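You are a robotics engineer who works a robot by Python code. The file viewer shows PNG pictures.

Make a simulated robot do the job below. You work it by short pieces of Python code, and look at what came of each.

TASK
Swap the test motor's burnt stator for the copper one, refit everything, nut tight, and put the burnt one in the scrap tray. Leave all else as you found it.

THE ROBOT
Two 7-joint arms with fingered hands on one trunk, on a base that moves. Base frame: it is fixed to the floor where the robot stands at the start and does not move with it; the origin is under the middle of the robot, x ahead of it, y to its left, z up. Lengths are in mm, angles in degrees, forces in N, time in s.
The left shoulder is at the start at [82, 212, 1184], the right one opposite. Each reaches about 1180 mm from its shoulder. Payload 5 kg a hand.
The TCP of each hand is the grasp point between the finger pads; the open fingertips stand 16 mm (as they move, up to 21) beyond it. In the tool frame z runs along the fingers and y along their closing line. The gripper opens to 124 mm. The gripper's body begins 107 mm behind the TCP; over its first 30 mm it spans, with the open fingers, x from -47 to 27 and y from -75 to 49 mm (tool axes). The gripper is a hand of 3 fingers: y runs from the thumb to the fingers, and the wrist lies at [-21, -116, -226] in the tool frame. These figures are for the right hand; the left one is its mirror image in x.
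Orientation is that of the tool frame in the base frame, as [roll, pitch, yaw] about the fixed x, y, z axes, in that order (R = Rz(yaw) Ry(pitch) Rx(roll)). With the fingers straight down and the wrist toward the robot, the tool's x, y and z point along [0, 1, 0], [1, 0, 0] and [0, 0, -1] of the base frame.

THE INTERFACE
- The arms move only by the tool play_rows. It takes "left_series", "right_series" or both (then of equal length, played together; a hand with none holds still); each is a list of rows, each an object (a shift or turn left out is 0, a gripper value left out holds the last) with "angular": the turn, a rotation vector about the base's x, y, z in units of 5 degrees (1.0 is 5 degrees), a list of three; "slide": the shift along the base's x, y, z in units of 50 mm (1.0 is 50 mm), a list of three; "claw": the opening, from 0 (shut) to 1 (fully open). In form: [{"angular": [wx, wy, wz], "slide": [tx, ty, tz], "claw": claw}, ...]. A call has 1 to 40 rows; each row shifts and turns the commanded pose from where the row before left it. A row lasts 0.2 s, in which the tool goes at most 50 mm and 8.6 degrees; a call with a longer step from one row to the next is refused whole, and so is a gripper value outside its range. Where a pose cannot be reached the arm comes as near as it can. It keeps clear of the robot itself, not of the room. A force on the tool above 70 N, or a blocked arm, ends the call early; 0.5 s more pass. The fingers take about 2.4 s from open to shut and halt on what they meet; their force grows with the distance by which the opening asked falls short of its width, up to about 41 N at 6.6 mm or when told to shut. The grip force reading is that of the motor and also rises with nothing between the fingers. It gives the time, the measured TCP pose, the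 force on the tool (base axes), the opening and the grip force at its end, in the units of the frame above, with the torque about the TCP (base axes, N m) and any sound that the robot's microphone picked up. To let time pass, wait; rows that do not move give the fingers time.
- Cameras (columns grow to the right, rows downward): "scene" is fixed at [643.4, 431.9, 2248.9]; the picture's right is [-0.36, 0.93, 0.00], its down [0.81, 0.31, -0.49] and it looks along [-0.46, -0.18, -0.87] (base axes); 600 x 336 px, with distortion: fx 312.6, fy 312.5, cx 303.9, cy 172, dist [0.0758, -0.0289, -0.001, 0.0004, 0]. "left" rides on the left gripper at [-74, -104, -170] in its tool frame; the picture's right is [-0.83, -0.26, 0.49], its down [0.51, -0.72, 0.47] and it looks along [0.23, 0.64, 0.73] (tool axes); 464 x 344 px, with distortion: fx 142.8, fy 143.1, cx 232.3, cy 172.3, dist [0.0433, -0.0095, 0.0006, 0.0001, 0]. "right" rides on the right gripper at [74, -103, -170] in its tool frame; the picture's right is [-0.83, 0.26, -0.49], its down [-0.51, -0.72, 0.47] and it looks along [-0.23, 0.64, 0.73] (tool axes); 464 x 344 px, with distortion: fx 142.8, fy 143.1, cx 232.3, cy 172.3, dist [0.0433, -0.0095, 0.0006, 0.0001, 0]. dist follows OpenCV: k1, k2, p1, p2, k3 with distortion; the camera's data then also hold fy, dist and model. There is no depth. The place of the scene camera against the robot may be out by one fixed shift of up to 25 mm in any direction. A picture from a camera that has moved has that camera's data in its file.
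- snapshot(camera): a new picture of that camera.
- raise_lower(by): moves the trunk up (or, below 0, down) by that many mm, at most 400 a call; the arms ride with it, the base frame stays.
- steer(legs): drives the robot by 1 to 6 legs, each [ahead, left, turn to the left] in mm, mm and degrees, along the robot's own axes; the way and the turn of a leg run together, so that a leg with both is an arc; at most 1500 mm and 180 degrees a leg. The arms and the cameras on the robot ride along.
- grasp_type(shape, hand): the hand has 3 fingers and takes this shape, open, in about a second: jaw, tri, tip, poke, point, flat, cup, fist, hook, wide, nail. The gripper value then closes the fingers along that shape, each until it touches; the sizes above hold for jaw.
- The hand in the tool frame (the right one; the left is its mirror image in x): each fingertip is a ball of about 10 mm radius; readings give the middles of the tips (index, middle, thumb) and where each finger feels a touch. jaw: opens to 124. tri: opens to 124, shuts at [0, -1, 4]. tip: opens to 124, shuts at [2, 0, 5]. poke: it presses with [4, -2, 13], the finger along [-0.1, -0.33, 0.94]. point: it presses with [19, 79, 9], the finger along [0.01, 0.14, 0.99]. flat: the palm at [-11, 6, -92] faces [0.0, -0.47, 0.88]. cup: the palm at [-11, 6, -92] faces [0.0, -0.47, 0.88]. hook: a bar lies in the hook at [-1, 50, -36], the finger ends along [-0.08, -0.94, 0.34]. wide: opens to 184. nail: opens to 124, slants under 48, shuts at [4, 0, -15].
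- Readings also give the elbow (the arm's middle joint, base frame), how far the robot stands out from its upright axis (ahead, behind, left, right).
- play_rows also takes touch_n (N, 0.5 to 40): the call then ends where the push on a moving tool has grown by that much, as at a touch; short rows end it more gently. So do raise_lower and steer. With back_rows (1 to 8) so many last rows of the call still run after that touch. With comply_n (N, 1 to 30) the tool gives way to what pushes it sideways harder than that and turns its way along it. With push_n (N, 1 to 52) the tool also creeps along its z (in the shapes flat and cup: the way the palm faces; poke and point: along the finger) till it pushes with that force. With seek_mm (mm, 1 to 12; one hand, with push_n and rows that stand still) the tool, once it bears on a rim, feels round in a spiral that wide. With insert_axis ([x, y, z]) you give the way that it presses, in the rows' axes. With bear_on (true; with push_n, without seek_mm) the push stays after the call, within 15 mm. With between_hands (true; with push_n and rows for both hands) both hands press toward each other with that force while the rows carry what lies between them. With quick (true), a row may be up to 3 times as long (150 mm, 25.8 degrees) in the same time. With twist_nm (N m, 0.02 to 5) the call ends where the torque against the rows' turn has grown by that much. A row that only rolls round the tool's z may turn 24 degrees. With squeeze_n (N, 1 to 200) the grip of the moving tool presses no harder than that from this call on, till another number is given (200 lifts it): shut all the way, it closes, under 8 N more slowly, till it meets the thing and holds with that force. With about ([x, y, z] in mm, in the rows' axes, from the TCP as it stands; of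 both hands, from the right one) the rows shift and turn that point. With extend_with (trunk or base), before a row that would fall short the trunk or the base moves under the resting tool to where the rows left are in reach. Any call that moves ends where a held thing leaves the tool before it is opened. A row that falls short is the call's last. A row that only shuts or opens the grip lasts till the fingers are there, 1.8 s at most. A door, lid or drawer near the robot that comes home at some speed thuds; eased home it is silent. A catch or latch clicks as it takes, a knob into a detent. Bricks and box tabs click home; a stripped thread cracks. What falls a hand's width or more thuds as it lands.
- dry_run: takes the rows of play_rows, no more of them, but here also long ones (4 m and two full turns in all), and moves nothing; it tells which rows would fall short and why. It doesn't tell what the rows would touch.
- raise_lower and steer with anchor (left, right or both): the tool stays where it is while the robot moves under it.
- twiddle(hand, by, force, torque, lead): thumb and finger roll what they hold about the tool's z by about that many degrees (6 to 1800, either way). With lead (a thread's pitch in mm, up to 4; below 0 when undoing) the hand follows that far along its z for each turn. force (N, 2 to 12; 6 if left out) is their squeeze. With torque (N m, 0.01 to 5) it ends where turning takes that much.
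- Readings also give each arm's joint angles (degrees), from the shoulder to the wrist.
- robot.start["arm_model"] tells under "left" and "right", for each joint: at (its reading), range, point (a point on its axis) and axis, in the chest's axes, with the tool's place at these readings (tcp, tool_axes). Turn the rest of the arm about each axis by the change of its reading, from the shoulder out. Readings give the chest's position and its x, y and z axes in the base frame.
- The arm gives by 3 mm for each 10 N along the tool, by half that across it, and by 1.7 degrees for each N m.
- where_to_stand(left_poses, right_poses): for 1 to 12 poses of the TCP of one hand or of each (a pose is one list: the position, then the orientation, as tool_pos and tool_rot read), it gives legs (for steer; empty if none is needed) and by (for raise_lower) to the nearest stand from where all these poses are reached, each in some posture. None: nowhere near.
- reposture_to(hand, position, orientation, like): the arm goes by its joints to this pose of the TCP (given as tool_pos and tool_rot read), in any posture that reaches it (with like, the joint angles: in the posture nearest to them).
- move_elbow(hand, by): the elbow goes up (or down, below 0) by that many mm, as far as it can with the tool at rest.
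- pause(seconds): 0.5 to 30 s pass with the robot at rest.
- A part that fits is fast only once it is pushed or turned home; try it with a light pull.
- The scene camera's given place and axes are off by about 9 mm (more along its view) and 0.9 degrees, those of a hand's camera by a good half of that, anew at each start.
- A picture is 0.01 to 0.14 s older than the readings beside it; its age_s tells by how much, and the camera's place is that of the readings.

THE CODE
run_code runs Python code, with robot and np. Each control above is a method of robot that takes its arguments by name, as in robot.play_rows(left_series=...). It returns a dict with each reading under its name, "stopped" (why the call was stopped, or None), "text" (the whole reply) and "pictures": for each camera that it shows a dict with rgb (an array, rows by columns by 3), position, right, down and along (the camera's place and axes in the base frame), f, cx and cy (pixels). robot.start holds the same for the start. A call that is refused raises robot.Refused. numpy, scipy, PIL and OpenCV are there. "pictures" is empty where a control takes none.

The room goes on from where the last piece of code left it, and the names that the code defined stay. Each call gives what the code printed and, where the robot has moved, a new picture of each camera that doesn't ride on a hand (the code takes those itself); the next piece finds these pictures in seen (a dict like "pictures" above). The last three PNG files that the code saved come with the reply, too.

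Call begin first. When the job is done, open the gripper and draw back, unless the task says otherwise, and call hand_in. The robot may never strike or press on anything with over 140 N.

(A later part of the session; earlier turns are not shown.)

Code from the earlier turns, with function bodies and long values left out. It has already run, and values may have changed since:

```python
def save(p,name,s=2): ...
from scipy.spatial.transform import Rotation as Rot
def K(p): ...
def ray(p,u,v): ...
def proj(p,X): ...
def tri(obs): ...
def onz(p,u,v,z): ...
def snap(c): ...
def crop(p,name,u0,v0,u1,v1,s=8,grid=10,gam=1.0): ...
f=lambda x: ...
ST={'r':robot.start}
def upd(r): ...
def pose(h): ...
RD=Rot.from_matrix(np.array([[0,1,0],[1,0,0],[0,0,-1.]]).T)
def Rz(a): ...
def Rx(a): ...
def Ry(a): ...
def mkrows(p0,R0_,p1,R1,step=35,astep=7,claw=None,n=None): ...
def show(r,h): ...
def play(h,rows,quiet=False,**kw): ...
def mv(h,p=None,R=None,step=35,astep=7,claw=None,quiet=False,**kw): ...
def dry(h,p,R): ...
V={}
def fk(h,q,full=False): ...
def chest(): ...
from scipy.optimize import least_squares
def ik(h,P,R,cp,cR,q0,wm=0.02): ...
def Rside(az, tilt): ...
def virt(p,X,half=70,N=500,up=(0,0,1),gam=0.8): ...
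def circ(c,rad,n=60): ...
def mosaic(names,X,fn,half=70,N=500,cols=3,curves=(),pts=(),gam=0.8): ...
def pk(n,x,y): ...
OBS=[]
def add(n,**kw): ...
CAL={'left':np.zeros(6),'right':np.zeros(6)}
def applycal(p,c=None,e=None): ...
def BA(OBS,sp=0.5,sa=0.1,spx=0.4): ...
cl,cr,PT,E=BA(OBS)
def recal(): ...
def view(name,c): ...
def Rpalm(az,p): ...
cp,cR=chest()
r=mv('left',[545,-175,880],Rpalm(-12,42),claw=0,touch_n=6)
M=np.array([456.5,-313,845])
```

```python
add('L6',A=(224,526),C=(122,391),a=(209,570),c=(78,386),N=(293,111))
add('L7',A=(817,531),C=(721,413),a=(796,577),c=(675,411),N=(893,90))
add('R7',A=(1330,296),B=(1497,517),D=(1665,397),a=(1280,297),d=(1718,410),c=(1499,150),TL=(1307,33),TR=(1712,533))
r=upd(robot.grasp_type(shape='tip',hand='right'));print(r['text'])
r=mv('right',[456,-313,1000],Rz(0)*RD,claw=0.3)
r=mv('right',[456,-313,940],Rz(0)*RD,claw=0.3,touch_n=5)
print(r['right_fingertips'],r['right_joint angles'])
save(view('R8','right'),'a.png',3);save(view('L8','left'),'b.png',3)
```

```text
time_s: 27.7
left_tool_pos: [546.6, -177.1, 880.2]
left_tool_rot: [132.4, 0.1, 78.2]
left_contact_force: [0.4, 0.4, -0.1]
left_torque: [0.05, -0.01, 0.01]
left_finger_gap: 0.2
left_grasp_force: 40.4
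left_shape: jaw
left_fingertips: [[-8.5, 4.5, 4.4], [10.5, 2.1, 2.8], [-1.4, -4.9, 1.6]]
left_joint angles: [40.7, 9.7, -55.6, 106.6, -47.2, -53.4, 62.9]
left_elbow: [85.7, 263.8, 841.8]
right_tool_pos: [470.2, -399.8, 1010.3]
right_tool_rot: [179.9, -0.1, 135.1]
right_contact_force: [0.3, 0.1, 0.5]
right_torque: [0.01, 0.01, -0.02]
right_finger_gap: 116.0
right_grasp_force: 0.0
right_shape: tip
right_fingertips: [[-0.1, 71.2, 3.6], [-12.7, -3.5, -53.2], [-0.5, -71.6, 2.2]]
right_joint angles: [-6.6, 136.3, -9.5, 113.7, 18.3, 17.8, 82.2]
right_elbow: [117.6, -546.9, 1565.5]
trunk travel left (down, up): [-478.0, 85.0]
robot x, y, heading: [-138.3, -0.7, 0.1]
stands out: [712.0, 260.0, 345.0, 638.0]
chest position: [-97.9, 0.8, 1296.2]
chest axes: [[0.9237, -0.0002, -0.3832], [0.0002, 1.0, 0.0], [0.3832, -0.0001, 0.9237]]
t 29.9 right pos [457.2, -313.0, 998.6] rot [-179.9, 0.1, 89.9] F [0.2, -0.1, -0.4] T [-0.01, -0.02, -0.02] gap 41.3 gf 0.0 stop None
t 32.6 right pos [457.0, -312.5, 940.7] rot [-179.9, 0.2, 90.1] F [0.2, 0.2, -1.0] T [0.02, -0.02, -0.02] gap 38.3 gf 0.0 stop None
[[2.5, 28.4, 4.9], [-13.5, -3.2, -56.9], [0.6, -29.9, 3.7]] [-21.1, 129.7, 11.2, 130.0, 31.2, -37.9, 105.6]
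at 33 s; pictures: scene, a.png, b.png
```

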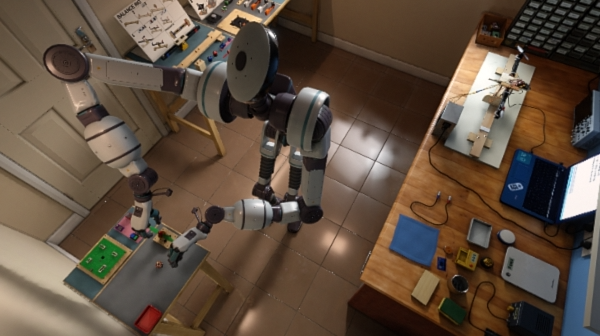

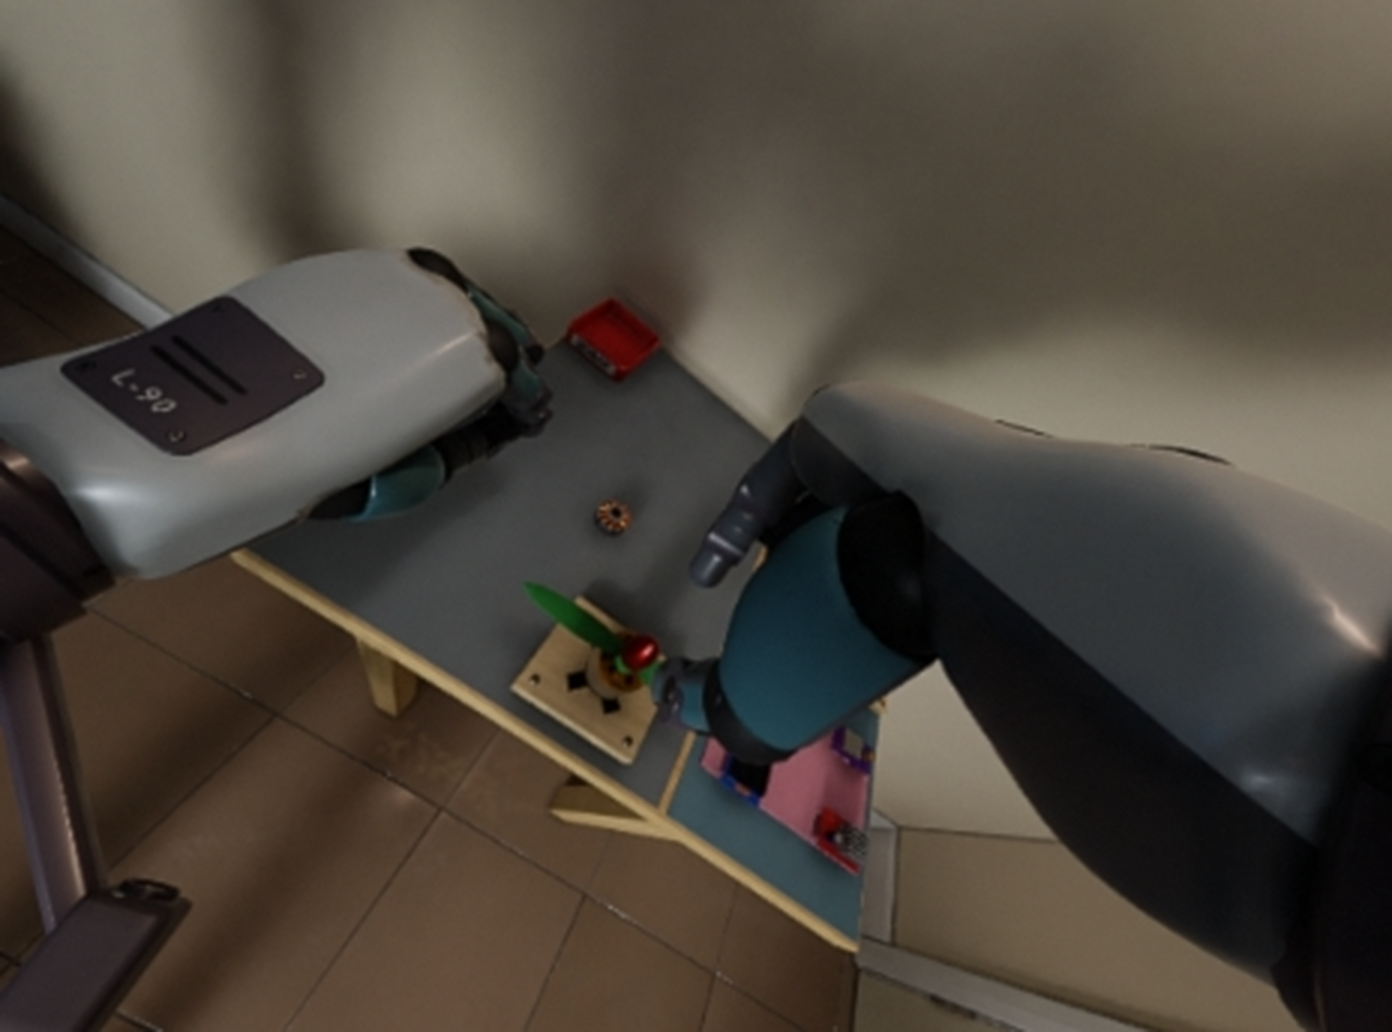

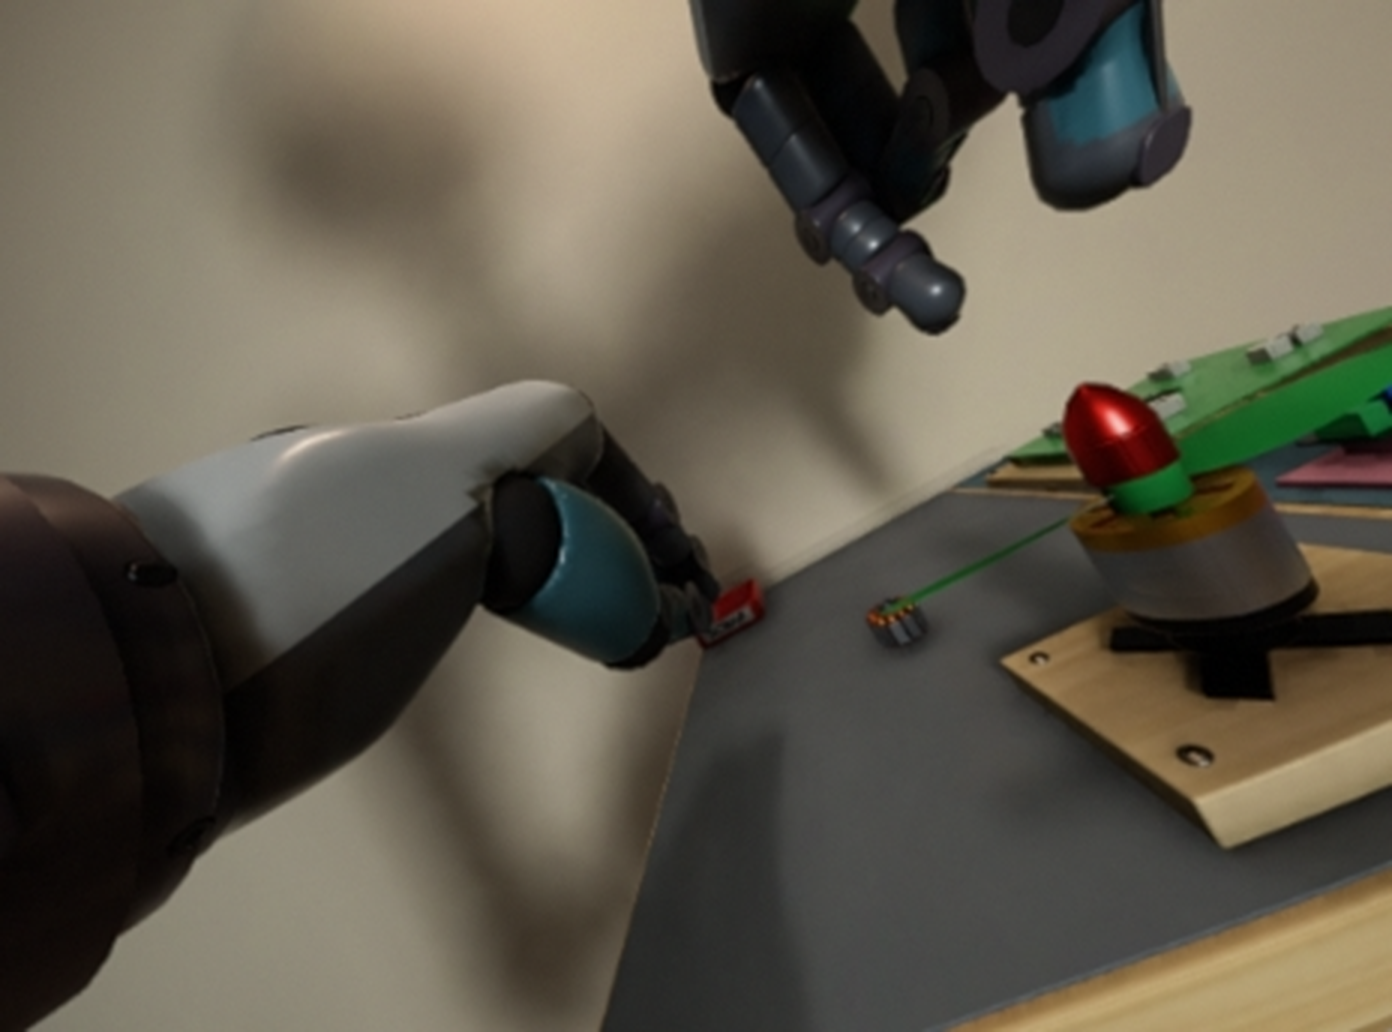

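```python
for n,d in dict(R8=dict(A=(534,680),B=(628,742),a=(511,687),c=(582,596),TL=(524,583),ST=(615,513)),L8=dict(A=(1194,755),C=(1038,659),a=(1195,796),c=(1001,661))).items():
    for k,(x,y) in d.items(): OBS.append((n,k,f(x),f(y)))
for n in V: 
    if V[n]['cam']!='scene': V[n].update(V[n]['raw'])
cl,cr,PT,E=BA(OBS);CAL['left'],CAL['right']=cl,cr;recal()
ax=np.mean([PT[k] for k in 'ABCD'],0);print(ax,(PT['TL']+PT['TR'])/2)
M=np.array([ax[0],ax[1],850])
def c3(z,r):return circ([M[0],M[1],z],r)
r=ST['r'];P,R=pose('right');tips=P+R.apply(np.array(r['right_fingertips']))
mosaic(['L8','R8'],M+[0,0,35],'a.png',half=85,N=850,curves=[c3(825,17.5),c3(855,17.5),c3(864,9),c3(876,9)],pts=list(tips)+[PT['N'],P])
```

```text
rms px 0.24961933639751469 n 97
left [-2.66 -3.58 -0.83 -0.09 -0.39 -0.15] [1.04 1.35 1.11 0.17 0.16 0.16]
right [-4.65 10.16  6.69  0.34 -0.2  -0.23] [1.06 1.26 1.51 0.21 0.17 0.15]
A [ 434.7 -273.9  812.1] [0.6 0.6 1.2]
B [ 425.3 -344.7  812.3] [0.7 0.6 1.2]
C [ 486.7 -281.1  811.4] [0.8 0.7 1.1]
D [ 477.1 -352.1  812.3] [0.8 1.  1.9]
N [ 457.1 -314.1  891.9] [1.5 1.3 1.1]
ST [ 570.7 -267.   816.6] [1.  0.8 1.4]
T1 [ 434.9 -101.7  804.3] [1.3 3.2 4.8]
T2 [ 372.2 -557.7  796.9] [1.  2.1 2.3]
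TL [ 465.6 -238.3  860.9] [0.7 0.7 1.2]
TR [ 445.3 -387.5  860. ] [0.8 0.7 1.3]
a [ 427.3 -264.5  812.3] [0.7 0.6 1.3]
b [ 415.1 -351.5  811.5] [0.8 0.7 3.4]
c [ 495.9 -273.6  811.3] [0.8 0.7 1. ]
d [ 484.5 -361.5  809.6] [0.8 0.9 1.6]
[ 455.95929673 -312.95480834  812.04716709] [ 455.49389654 -312.90552804  860.41918331]
at 33 s; pictures: a.png
```

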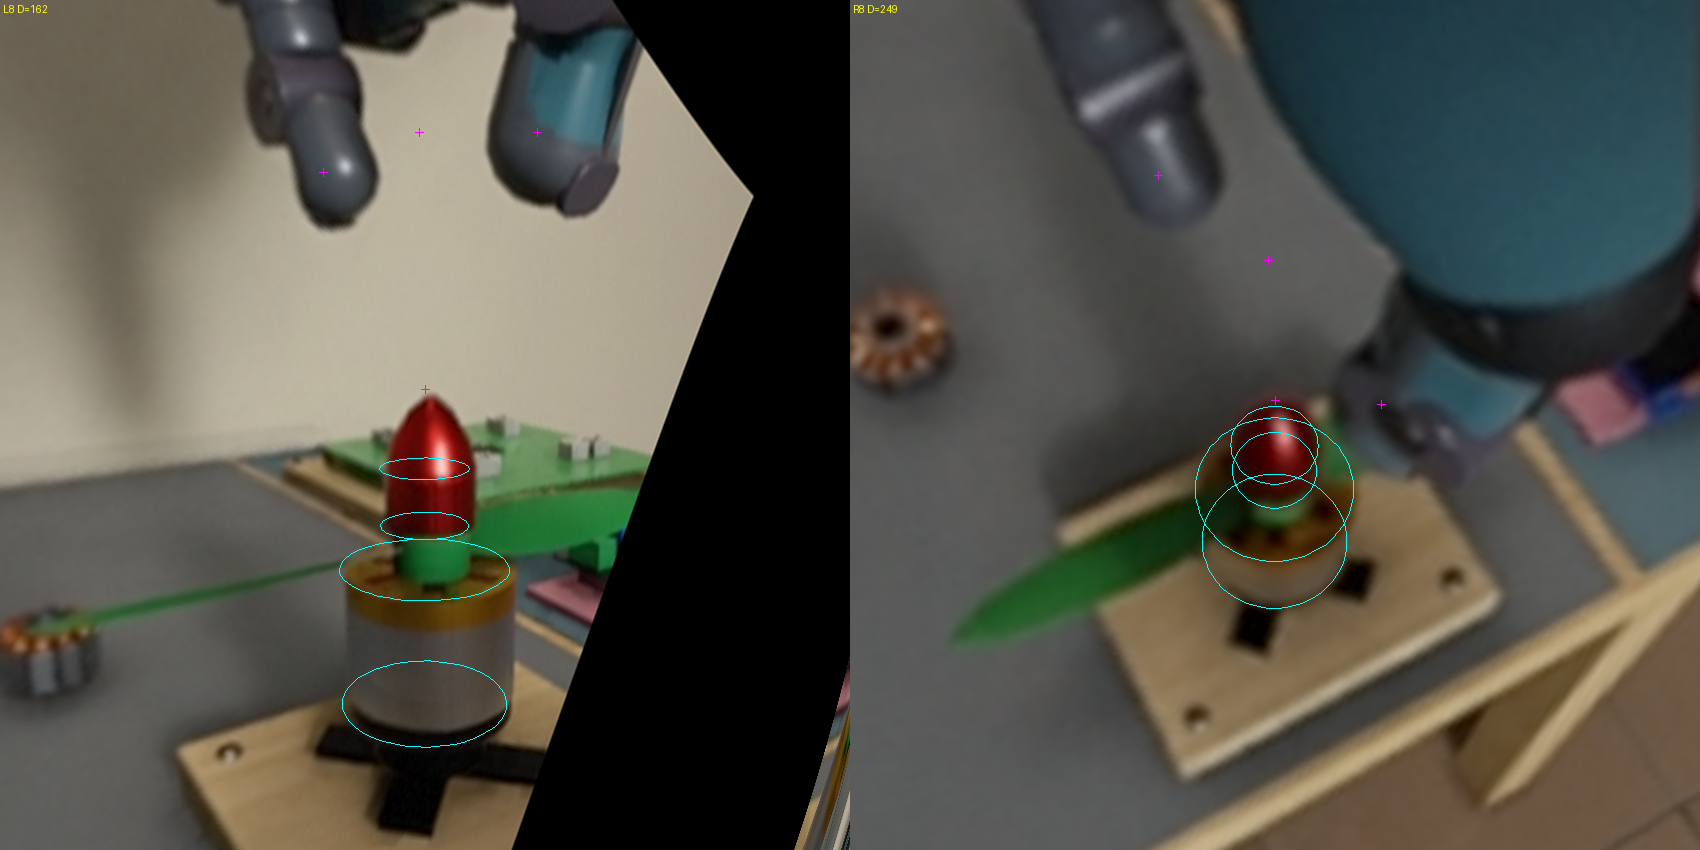

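```python
AX=np.array([455.5,-313.7])
def at(z,dx=0,dy=0):return np.array([AX[0]+dx,AX[1]+dy,z])
def c3(z,r):return circ(at(z),r)
RG=Rz(10)*RD
def tipsw(h='right'):
    P,R=pose(h);return P+R.apply(np.array(ST['r'][h+'_fingertips']))
k=[10]
def look(X=None,half=50,N=750,curves=(),pts=(),fn='a.png',cams=('left','right')):
    k[0]+=1;ns=[]
    for c in cams:
        n=c[0].upper()+str(k[0]);view(n,c);ns.append(n)
    if X is None:X=at(860)
    mosaic(ns,X,fn,half=half,N=N,curves=curves,pts=pts);return ns
r=mv('right',at(905,0,-1.5),RG,touch_n=4)
r=mv('right',at(878,0,-1.5),RG,touch_n=3,step=10)
print(tipsw().round(1))
look(at(870),pts=list(tipsw())+[pose('right')[0]],curves=[c3(875.5,9)])
```

```text
t 34.5 right pos [454.3, -315.5, 905.7] rot [180.0, -0.1, 100.0] F [0.2, -0.1, 0.2] T [-0.01, -0.02, 0.02] gap 38.3 gf 0.0 stop None
t 36.0 right pos [455.7, -314.6, 877.8] rot [180.0, -0.1, 100.0] F [-0.6, 1.2, 0.4] T [0.02, 0.01, -0.02] gap 38.3 gf 0.0 stop None
[[ 483.2 -307.2  872.9]
 [ 454.9 -328.5  934.7]
 [ 426.1 -319.2  874.1]]
at 36 s; pictures: scene, a.png
```

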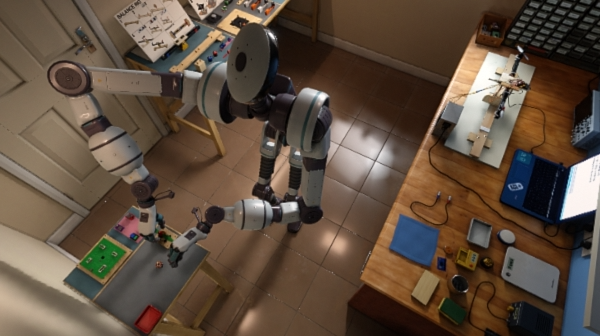

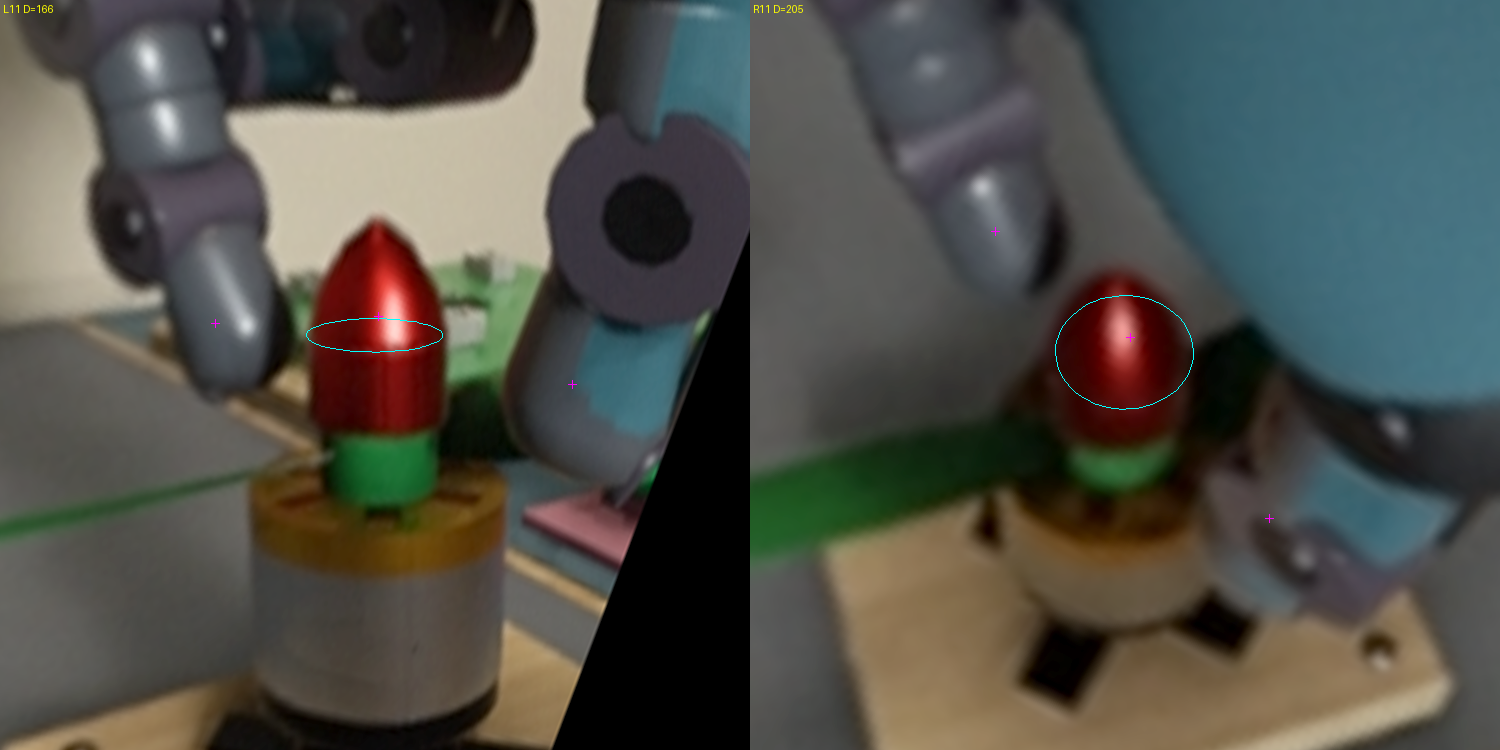

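```python
r=mv('right',at(876,0.3,-1.5),RG,step=10)
def grip(h,claw,n=1,**kw):
    return play(h,[{'claw':claw}]+[{}]*n,**kw)
r=grip('right',0,3,squeeze_n=8)
print(r['text'])
print(tipsw().round(1))
look(at(870),pts=list(tipsw())+[pose('right')[0]])
```

```text
t 36.5 right pos [455.5, -314.9, 876.2] rot [180.0, -0.1, 100.0] F [0.7, -0.6, 0.2] T [-0.01, -0.03, -0.01] gap 38.3 gf 0.0 stop None
t 39.0 right pos [455.3, -315.0, 876.1] rot [180.0, -0.1, 100.0] F [-0.2, 0.4, -0.3] T [0.02, -0.04, 0.0] gap 14.6 gf 8.1 stop None
time_s: 39.0
left_tool_pos: [546.5, -176.4, 880.7]
left_tool_rot: [132.3, 0.1, 77.6]
left_contact_force: [-0.1, -0.8, 0.3]
left_mean force: [0.02, -0.08, -0.14]
left_torque: [-0.01, -0.01, 0.02]
left_finger_gap: 0.2
left_grasp_force: 40.7
left_shape: jaw
left_fingertips: [[-8.5, 4.5, 4.4], [10.5, 2.1, 2.8], [-1.4, -4.9, 1.6]]
left_joint angles: [40.9, 9.9, -55.6, 106.8, -46.8, -53.1, 62.7]
left_elbow: [90.6, 264.7, 841.4]
right_tool_pos: [455.3, -315.0, 876.1]
right_tool_rot: [180.0, -0.1, 100.0]
right_contact_force: [-0.2, 0.4, -0.3]
right_mean force: [-0.19, -0.07, 0.05]
right_torque: [0.02, -0.04, 0.0]
right_finger_gap: 14.6
right_grasp_force: 8.1
right_shape: tip
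right_fingertips: [[1.9, 16.3, 5.0], [-12.9, -4.0, -68.9], [0.0, -15.7, 3.4]]
right_touch: [[1.8, 10.4, 5.2], -, [0.1, -7.1, 3.5]]
right_joint angles: [-30.2, 126.1, 13.5, 125.7, 19.9, -32.0, 102.3]
right_elbow: [171.9, -593.0, 1434.8]
right joints allow a turn about the tool's z of: [110.0, -360.0]
trunk travel left (down, up): [-478.0, 85.0]
robot x, y, heading: [-138.3, -0.7, 0.1]
stands out: [712.0, 260.0, 346.0, 691.0]
chest position: [-97.8, -0.9, 1293.6]
chest axes: [[0.9225, -0.0002, -0.3859], [0.0002, 1.0, 0.0], [0.3859, -0.0001, 0.9225]]
[[ 471.  -310.3  871.1]
 [ 453.6 -328.5  945. ]
 [ 439.8 -317.7  872.7]]
at 39 s; pictures: scene, a.png
```

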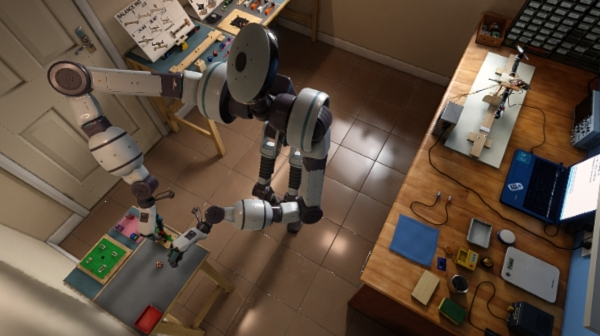

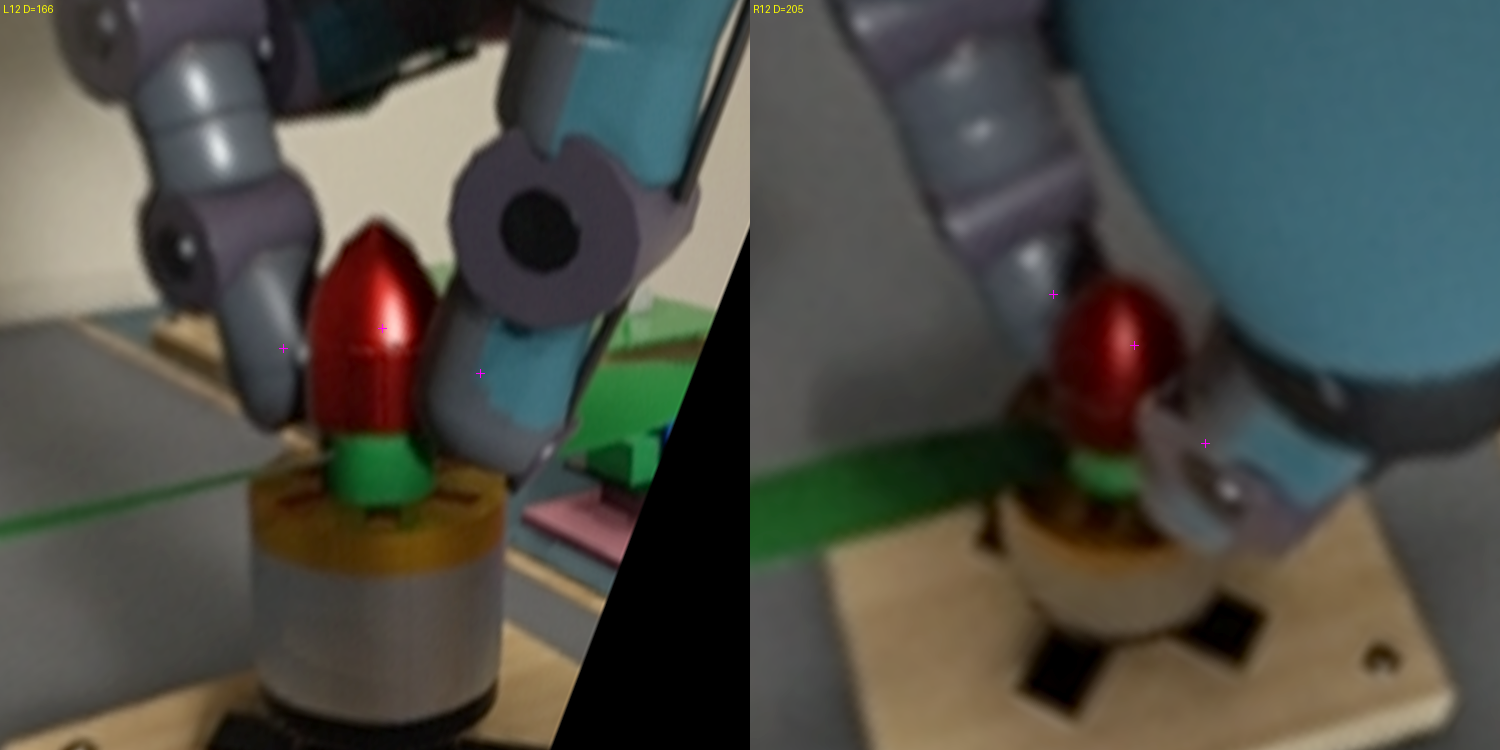

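```python
r=grip('right',0,1,squeeze_n=15)
P,R=pose('right');ab=R.apply([1,1.5,0])
r=play('right',[{'angular':[0,0,0.6]}]*6,twist_nm=0.2,about=ab.tolist())
print(r['text'])
look(at(860),half=85)
```

```text
t 39.8 right pos [455.2, -315.4, 876.0] rot [180.0, -0.1, 99.9] F [-0.6, -1.3, 0.7] T [0.04, -0.01, -0.02] gap 13.7 gf 15.0 stop None
t 41.4 right pos [455.8, -317.2, 874.2] rot [179.6, 0.2, 117.8] F [0.9, -4.4, 1.2] T [0.0, -0.08, -0.16] gap 14.1 gf 14.4 stop None
time_s: 41.4
left_tool_pos: [546.6, -176.7, 880.5]
left_tool_rot: [132.3, 0.1, 77.6]
left_contact_force: [0.9, -0.3, -0.5]
left_torque: [-0.01, 0.04, -0.03]
left_finger_gap: 0.2
left_grasp_force: 40.6
left_shape: jaw
left_fingertips: [[-8.5, 4.5, 4.4], [10.5, 2.1, 2.8], [-1.4, -4.9, 1.6]]
left_joint angles: [40.9, 9.9, -55.6, 106.8, -46.8, -53.1, 62.7]
left_elbow: [90.6, 264.7, 841.4]
right_tool_pos: [455.8, -317.2, 874.2]
right_tool_rot: [179.6, 0.2, 117.8]
right_contact_force: [0.9, -4.4, 1.2]
right_torque: [0.0, -0.08, -0.16]
right_finger_gap: 14.1
right_grasp_force: 14.4
right_shape: tip
right_fingertips: [[1.4, 16.5, 4.7], [-12.2, -2.7, -70.0], [3.1, -15.5, 3.3]]
right_touch: [[4.0, 11.9, 5.4], -, [3.0, -7.2, 2.5]]
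right_joint angles: [-28.0, 126.6, 9.8, 121.8, 14.2, -16.1, 92.7]
right_elbow: [168.7, -592.4, 1442.4]
right joints allow a turn about the tool's z of: [130.0, -360.0]
trunk travel left (down, up): [-478.0, 85.0]
robot x, y, heading: [-138.3, -0.7, 0.1]
stands out: [712.0, 260.0, 346.0, 690.0]
chest position: [-97.6, -1.2, 1293.6]
chest axes: [[0.9225, -0.0001, -0.3859], [0.0003, 1.0, 0.0003], [0.3859, -0.0004, 0.9225]]
at 41 s; pictures: scene, a.png
```

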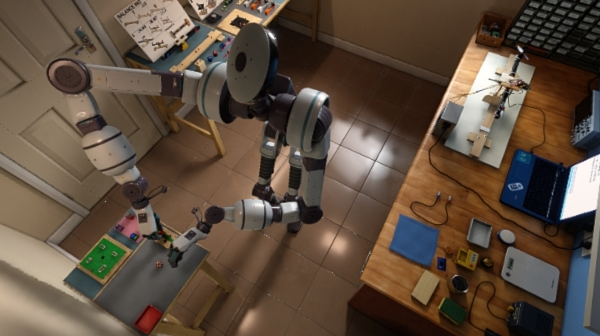

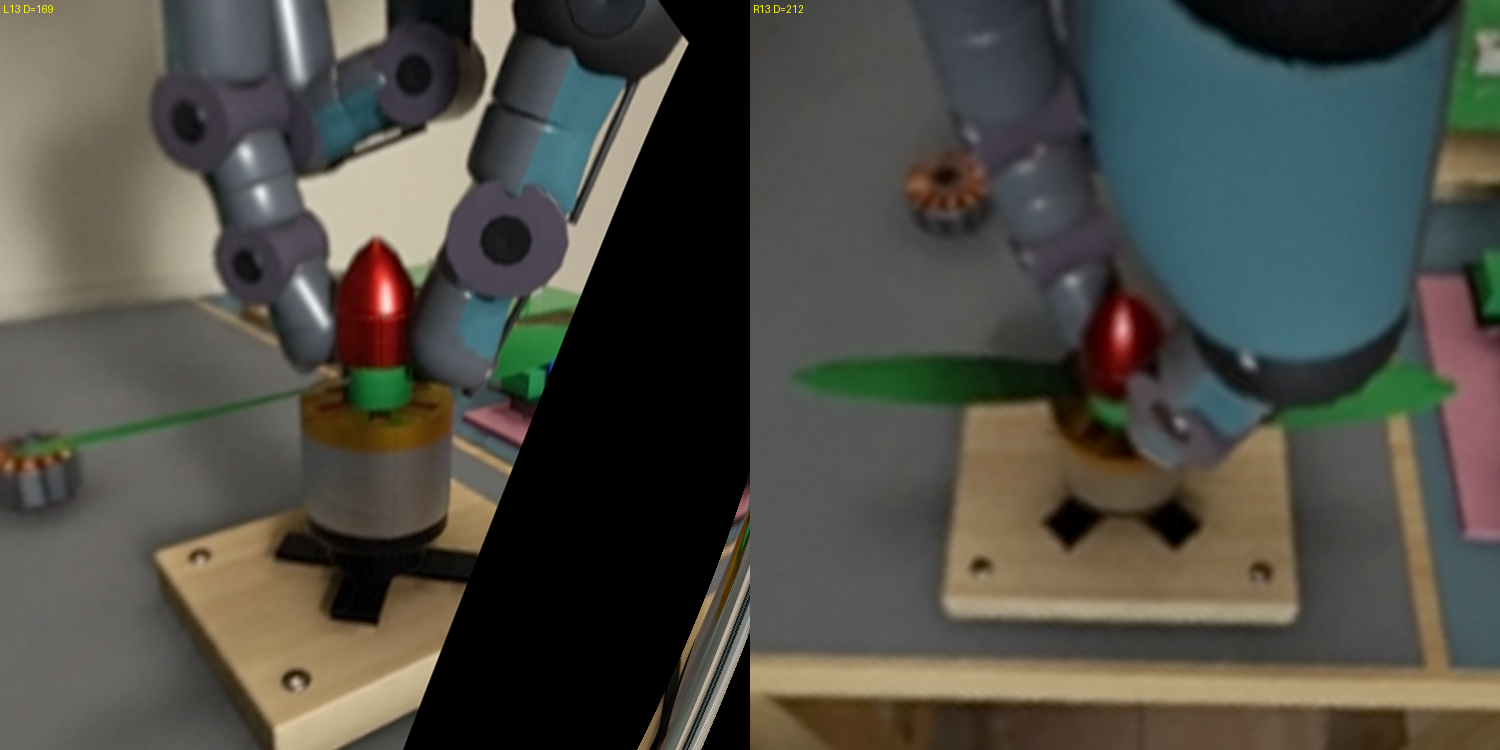

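```python
r=grip('right',0.25,1)
AX=np.array([456.2,-313.7])
def tcp_for(X,R,off=(1,1.3,0)): return np.array(X,float)-R.apply(off)
r=mv('right',tcp_for(at(876.5),RG),RG,step=10)
r=mv('right',tcp_for(at(876.5),RG),RG,step=10)
r=grip('right',0,3,squeeze_n=30)
print(r['right_touch'],r['right_mean force'])
P,R=pose('right');ab=R.apply([1,1.3,0])
for i in range(5):
    r=play('right',[{'angular':[0,0,0.5]}]*2,twist_nm=0.3,about=ab.tolist())
    print(r.get('right_touch'),r['right_fingertips'],[l for l in r['text'].split('\n') if 'sound' in l or 'heard' in l])
    if r['stopped'] or abs(r['right_torque'][2])>0.33:break
look(at(860),half=50)
```

```text
t 43.9 right pos [455.5, -317.5, 874.4] rot [179.6, 0.2, 117.8] F [1.0, 0.7, 0.2] T [0.0, -0.02, 0.0] gap 30.6 gf 0.1 stop None
t 44.8 right pos [455.8, -312.8, 877.5] rot [-179.9, -0.4, 100.3] F [0.9, 0.0, -0.1] T [0.02, 0.0, -0.01] gap 30.7 gf 0.0 stop None
t 45.3 right pos [454.8, -315.3, 875.5] rot [-179.9, 0.1, 99.8] F [0.0, 0.5, -0.4] T [0.06, 0.01, 0.01] gap 30.7 gf 0.1 stop None
t 47.4 right pos [454.9, -315.6, 875.0] rot [179.8, 0.2, 99.7] F [0.3, -1.2, 0.5] T [0.01, -0.11, -0.08] gap 12.1 gf 29.7 stop None
[[3.2, 9.9, 5.3], None, [1.1, -6.6, 1.8]] [0.22, -0.02, 0.09]
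t 48.7 right pos [455.8, -317.0, 875.9] rot [179.9, 0.5, 104.3] F [3.1, -1.1, -0.3] T [0.0, -0.15, -0.15] gap 12.1 gf 30.0 stop None
[[4.6, 10.1, 4.6], None, [1.8, -6.7, 1.7]] [[3.7, 16.3, 5.5], [-12.9, -3.8, -71.4], [1.5, -15.4, 3.3]] []
t 49.5 right pos [456.2, -317.1, 875.9] rot [-179.8, 0.4, 109.6] F [4.2, -4.9, 0.5] T [-0.02, -0.12, -0.2] gap 12.2 gf 30.2 stop None
[[5.0, 10.3, 5.3], None, [1.8, -6.7, 1.9]] [[3.7, 16.3, 5.5], [-12.9, -3.8, -71.4], [3.6, -15.5, 2.7]] []
t 50.2 right pos [455.8, -316.5, 876.9] rot [-179.9, 0.0, 114.6] F [3.9, -3.5, 0.3] T [-0.02, -0.09, -0.17] gap 12.4 gf 30.2 stop None
[[4.0, 11.1, 4.8], None, [3.0, -7.2, 1.5]] [[3.0, 16.3, 4.7], [-12.9, -3.8, -71.4], [3.6, -15.5, 2.7]] []
t 51.0 right pos [456.1, -316.1, 876.9] rot [-179.9, 0.2, 119.4] F [4.4, -0.9, 0.2] T [0.04, -0.07, -0.16] gap 12.1 gf 29.5 stop None
[[3.1, 10.2, 4.2], None, [2.3, -7.3, 1.9]] [[1.9, 16.0, 5.5], [-11.7, -3.1, -71.0], [3.6, -15.5, 2.7]] []
t 51.9 right pos [456.5, -316.0, 876.2] rot [179.9, 0.4, 124.6] F [4.6, -0.1, -0.4] T [-0.01, -0.06, -0.14] gap 12.2 gf 30.2 stop None
[[3.0, 10.9, 4.8], None, [1.8, -6.8, 2.5]] [[1.9, 16.0, 5.5], [-11.7, -3.1, -71.0], [2.1, -14.8, 2.9]] []
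at 52 s; pictures: scene, a.png
```

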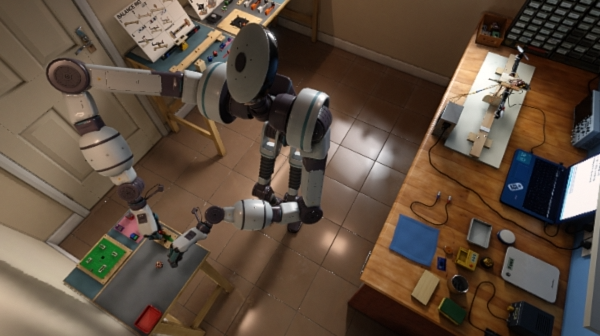

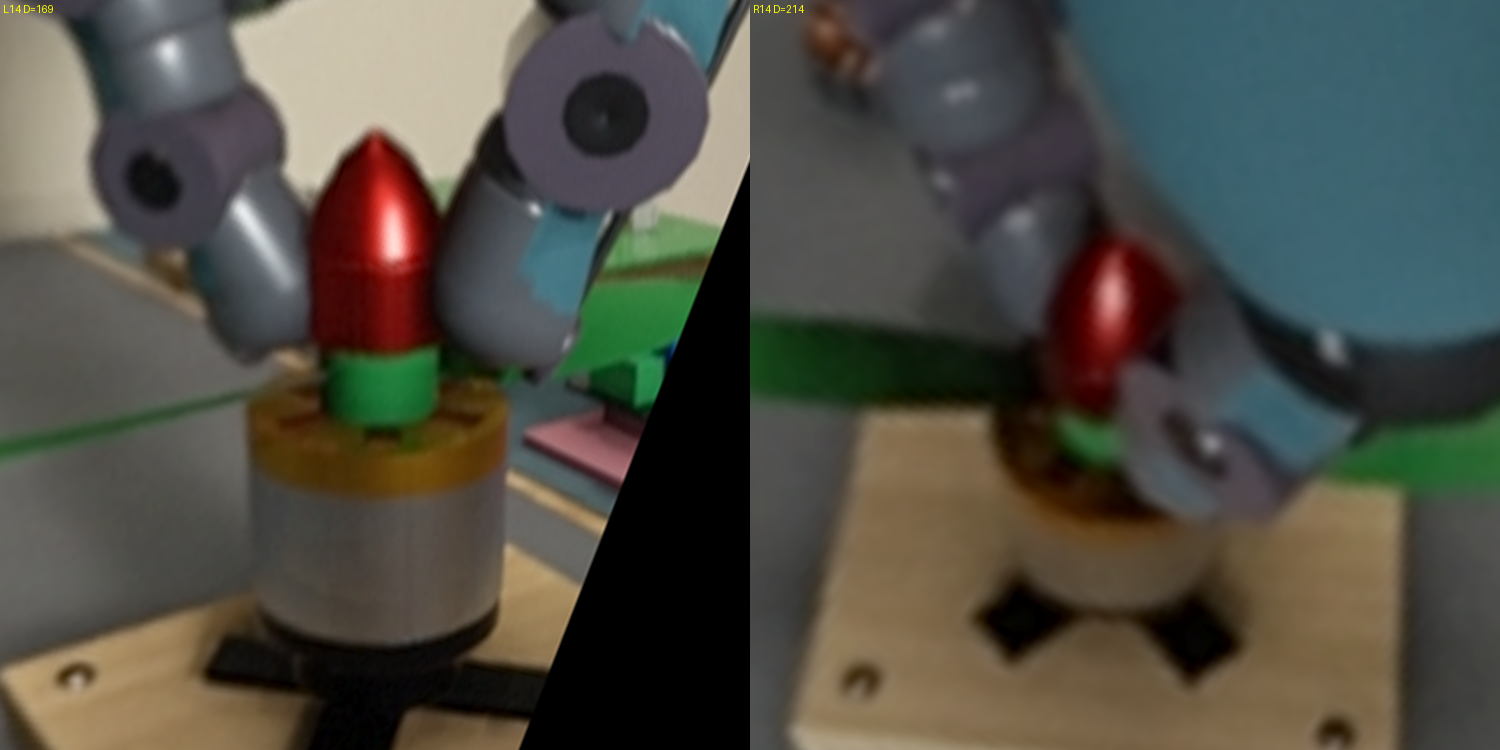

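```python
for i in range(4):
    P,R=pose('right');ab=R.apply([2,1.5,0])
    r=play('right',[{'angular':[0,0,1.0]}]*2,twist_nm=0.2,about=ab.tolist())
    print(r.get('right_touch'))
    if r['stopped'] or abs(r['right_torque'][2])>0.33:break
look(at(860),half=50)
```

```text
t 52.7 right pos [455.7, -314.8, 874.8] rot [179.9, 0.1, 134.9] F [1.5, 2.8, 0.1] T [0.09, -0.09, -0.01] gap 12.2 gf 29.8 stop None
[[1.5, 9.5, 4.7], None, [-1.3, -7.5, 1.9]]
t 53.6 right pos [455.7, -314.5, 874.9] rot [180.0, 0.0, 144.7] F [2.7, 3.2, -0.1] T [0.12, -0.08, 0.01] gap 12.2 gf 30.2 stop None
[[1.3, 10.0, 4.6], None, [0.0, -7.0, 2.1]]
t 54.5 right pos [456.7, -314.5, 875.9] rot [179.9, 0.0, 154.6] F [2.2, 3.4, 0.6] T [0.11, -0.04, -0.03] gap 12.0 gf 30.2 stop None
[[2.1, 9.7, 5.7], None, [-1.2, -7.4, 1.5]]
t 55.2 right pos [458.0, -314.6, 876.9] rot [179.8, 0.2, 164.6] F [2.6, 5.7, 0.2] T [0.12, -0.02, -0.07] gap 12.2 gf 29.5 stop None
[[1.9, 9.9, 5.0], None, [-0.1, -7.4, 3.1]]
at 55 s; pictures: scene, a.png
```

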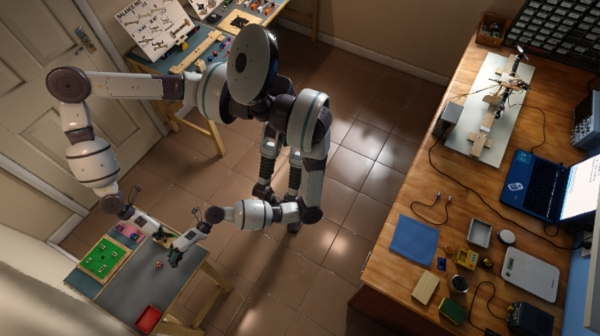

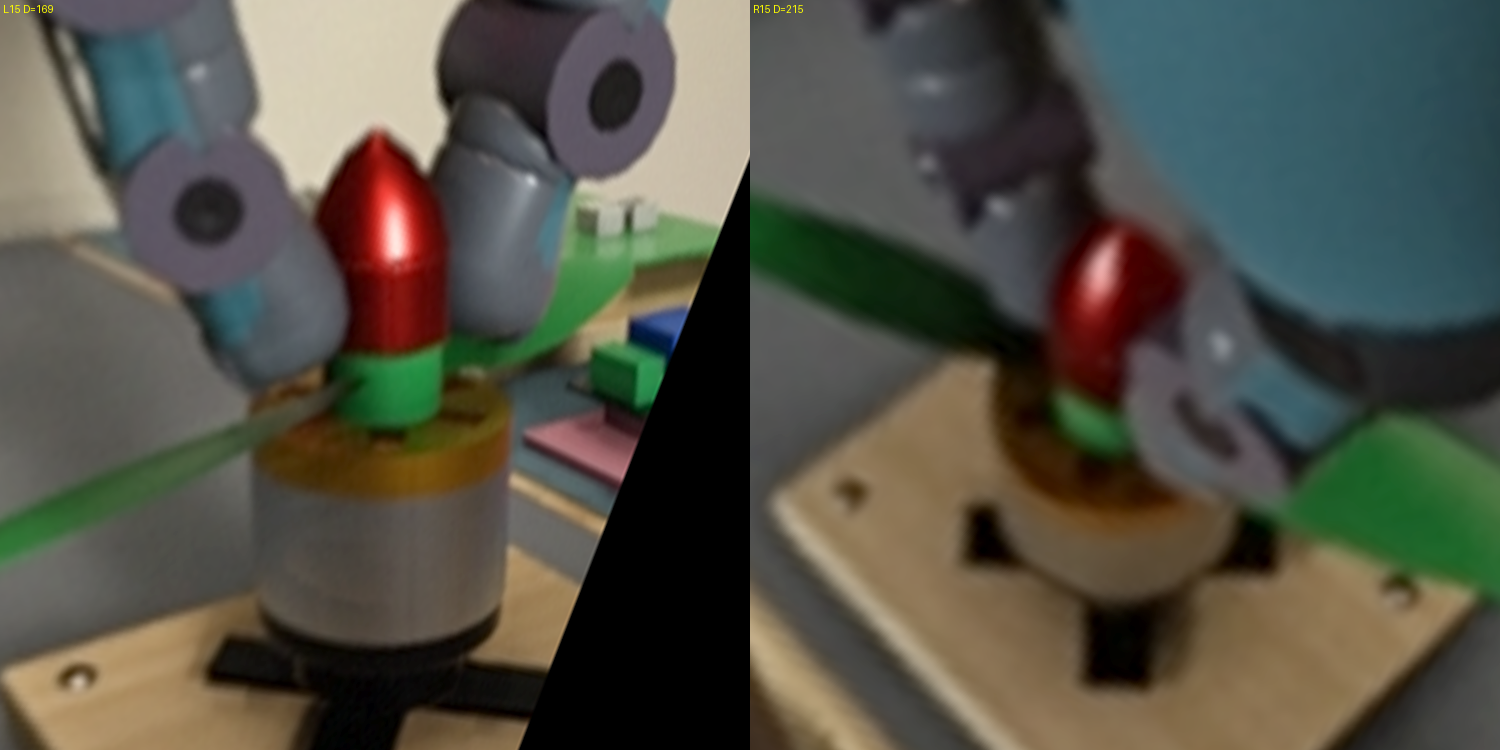

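```python
r=grip('right',0.25,1,squeeze_n=10)
r=mv('right',tcp_for(at(881),pose('right')[1]),step=10)
RG=Rz(15)*RD
r=mv('right',tcp_for(at(879),RG),RG,step=10,astep=5)
r=mv('right',tcp_for(at(877),RG),RG,step=10)
view('La','left')
r=upd(robot.twiddle(hand='right',by=-360,force=6,lead=-1.0));print(r['text'])
view('Lb','left');view('Rb','right')
mosaic(['La','Lb','Rb'],at(870),'a.png',half=35,N=600,curves=[c3(875.5,9),c3(863.5,9)])
```

```text
t 57.6 right pos [457.3, -314.6, 877.0] rot [179.8, 0.2, 164.6] F [0.3, 0.2, -0.4] T [0.01, 0.01, -0.01] gap 30.7 gf 0.1 stop None
t 58.3 right pos [455.7, -317.2, 880.7] rot [-180.0, 0.1, 164.9] F [0.6, 0.3, 1.1] T [0.02, -0.04, 0.02] gap 30.7 gf 0.1 stop None
t 61.1 right pos [455.2, -315.0, 879.0] rot [-179.7, 0.1, 104.8] F [-0.3, -0.2, 0.1] T [0.01, 0.03, 0.01] gap 30.7 gf 0.1 stop None
t 61.7 right pos [455.9, -314.6, 878.1] rot [179.8, 0.0, 105.3] F [0.7, -0.5, 0.3] T [-0.04, 0.01, -0.01] gap 30.7 gf 0.1 stop None
time_s: 87.5
left_tool_pos: [547.2, -176.8, 880.8]
left_tool_rot: [132.3, 0.1, 77.6]
left_contact_force: [0.7, 0.3, 0.6]
left_mean force: [-0.15, -0.01, -0.04]
left_torque: [0.02, -0.04, 0.02]
left_finger_gap: 0.2
left_grasp_force: 41.0
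left_shape: jaw
left_fingertips: [[-8.5, 4.5, 4.4], [10.5, 2.1, 2.8], [-1.4, -4.9, 1.6]]
left_joint angles: [41.5, 9.8, -55.5, 107.5, -46.4, -53.5, 62.0]
left_elbow: [90.6, 264.4, 838.9]
right_tool_pos: [455.7, -312.6, 878.0]
right_tool_rot: [179.7, 0.7, -74.4]
right_contact_force: [-1.0, 0.0, 0.0]
right_mean force: [0.24, -0.2, 0.04]
right_torque: [-0.02, -0.01, -0.02]
right_finger_gap: 17.7
right_grasp_force: 0.1
right_shape: tip
right_fingertips: [[2.3, 20.0, 6.1], [-11.7, -4.2, -56.9], [0.0, -22.2, 4.6]]
right_joint angles: [-45.2, 144.9, 33.2, 96.5, -53.8, 79.9, 20.7]
right_elbow: [305.4, -471.1, 1400.6]
trunk travel left (down, up): [-473.0, 90.0]
robot x, y, heading: [-138.3, -0.7, 0.1]
stands out: [770.0, 260.0, 346.0, 567.0]
chest position: [-95.8, 0.0, 1289.7]
chest axes: [[0.9188, -0.0002, -0.3947], [0.0002, 1.0, 0.0], [0.3947, -0.0001, 0.9188]]
fingers rolled: -360.0
strokes: 3
at 87 s; pictures: scene, a.png
```

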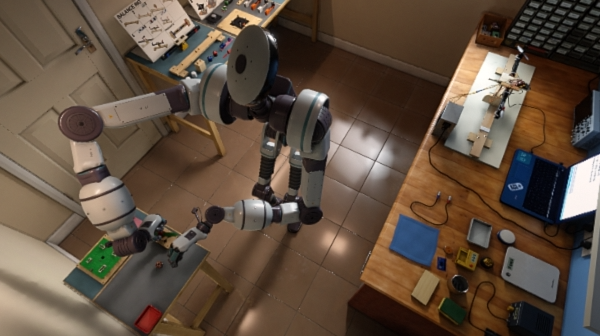

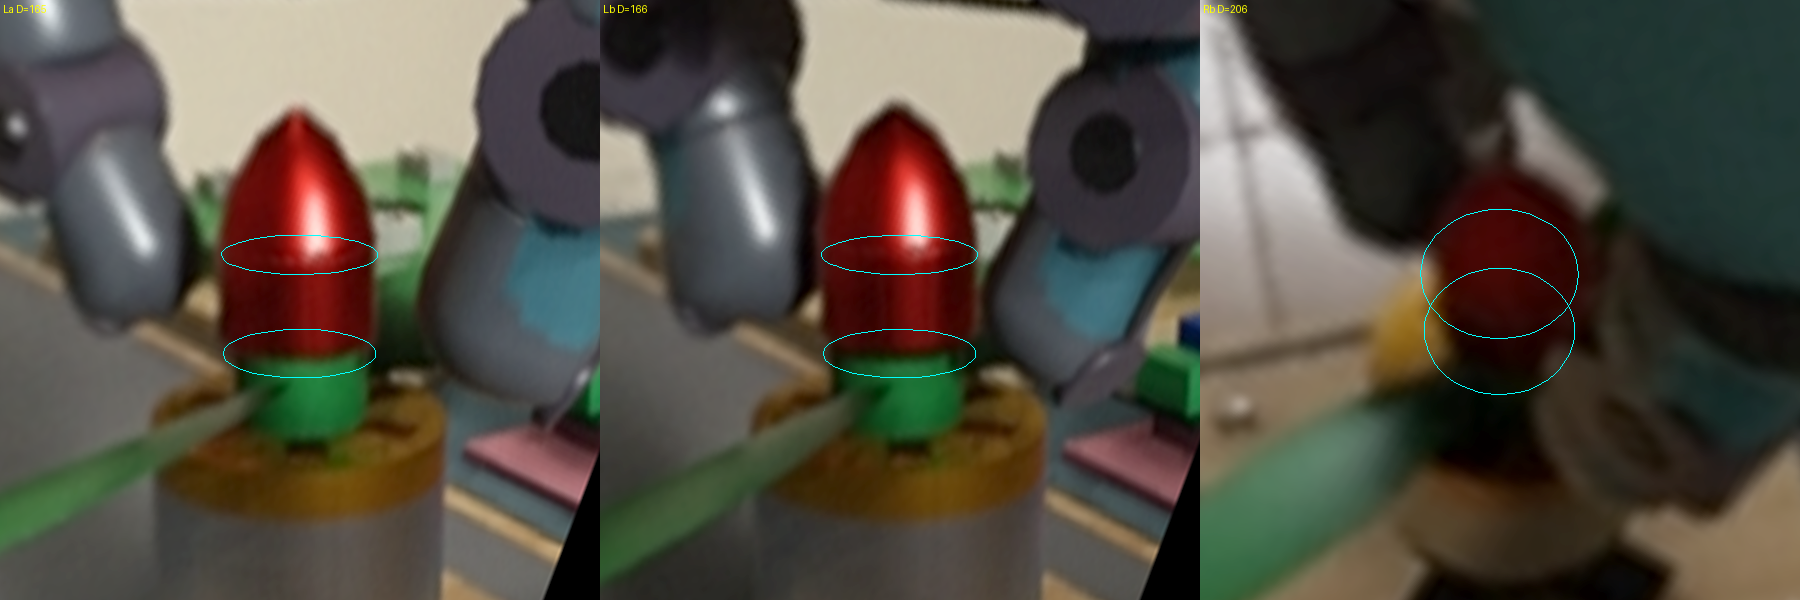

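```python
import datetime
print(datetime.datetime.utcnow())
def yaw(h='right'):
    y=pose(h)[1].apply([0,1,0]);a=np.degrees(np.arctan2(y[1],y[0]));return a if a>-100 else a+360
def turn_to(a1,z,astep=7.5,off=(1,1.3,0),**kw):
    a0=yaw();n=int(max(1,np.ceil(abs(a1-a0)/astep)));P0,R0_=pose('right');rows=[]
    z0=P0[2]
    for i in range(1,n+1):
        R=Rz(a0+(a1-a0)*i/n)*RD;P=tcp_for(at(z0+(z-z0)*min(1,i/n)),R,off)
        rows+=mkrows(P0,R0_,P,R,n=1);P0,R0_=P,R
    for i in range(0,len(rows),40):
        r=play('right',rows[i:i+40],**kw)
        if r['stopped']:break
    return r
r=grip('right',0.27,0)
r=mv('right',pose('right')[0]+[0,0,3])
r=turn_to(15,881)
r=mv('right',tcp_for(at(878.5),RG),RG,step=10);print(r['right_joint angles'])
r=upd(robot.twiddle(hand='right',by=-720,force=6,lead=-1.0));show(r,'right');print(r['text'].split('chest axes')[1])
view('Lc','left');view('Rc','right')
mosaic(['La','Lc','Rc'],at(870),'a.png',half=35,N=600,curves=[c3(875.5,9),c3(863.5,9)])
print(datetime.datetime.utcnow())
```

```text
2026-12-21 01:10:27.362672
t 88.2 right pos [455.7, -312.6, 878.0] rot [179.7, 0.7, -74.4] F [-0.2, -1.1, -0.5] T [-0.01, 0.01, 0.0] gap 32.5 gf 0.0 stop None
t 88.9 right pos [454.6, -311.4, 881.0] rot [179.7, 0.7, -74.4] F [-0.4, -0.2, -0.3] T [-0.01, 0.0, 0.0] gap 32.5 gf 0.2 stop None
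t 94.3 right pos [456.6, -317.1, 882.5] rot [-179.8, -0.1, 105.2] F [-0.2, -1.1, 0.9] T [-0.01, -0.03, -0.04] gap 32.5 gf 0.0 stop None
t 95.0 right pos [453.5, -315.6, 876.9] rot [-179.7, 0.1, 104.7] F [-0.9, 0.2, 0.2] T [-0.01, -0.01, 0.01] gap 32.5 gf 0.1 stop None
[-25.5, 138.7, 2.5, 125.4, -1.0, -25.6, 128.4]
t 147.7 right pos [455.4, -313.3, 880.5] rot [179.3, 0.6, -74.7] F [-0.4, 0.9, -0.8] T [0.02, 0.0, 0.02] gap 19.4 gf 0.1 stop None
: [[0.9176, -0.0002, -0.3974], [0.0002, 1.0, 0.0], [0.3974, -0.0001, 0.9176]]
fingers rolled: -720.0
strokes: 5
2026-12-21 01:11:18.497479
at 148 s; pictures: scene, a.png
```

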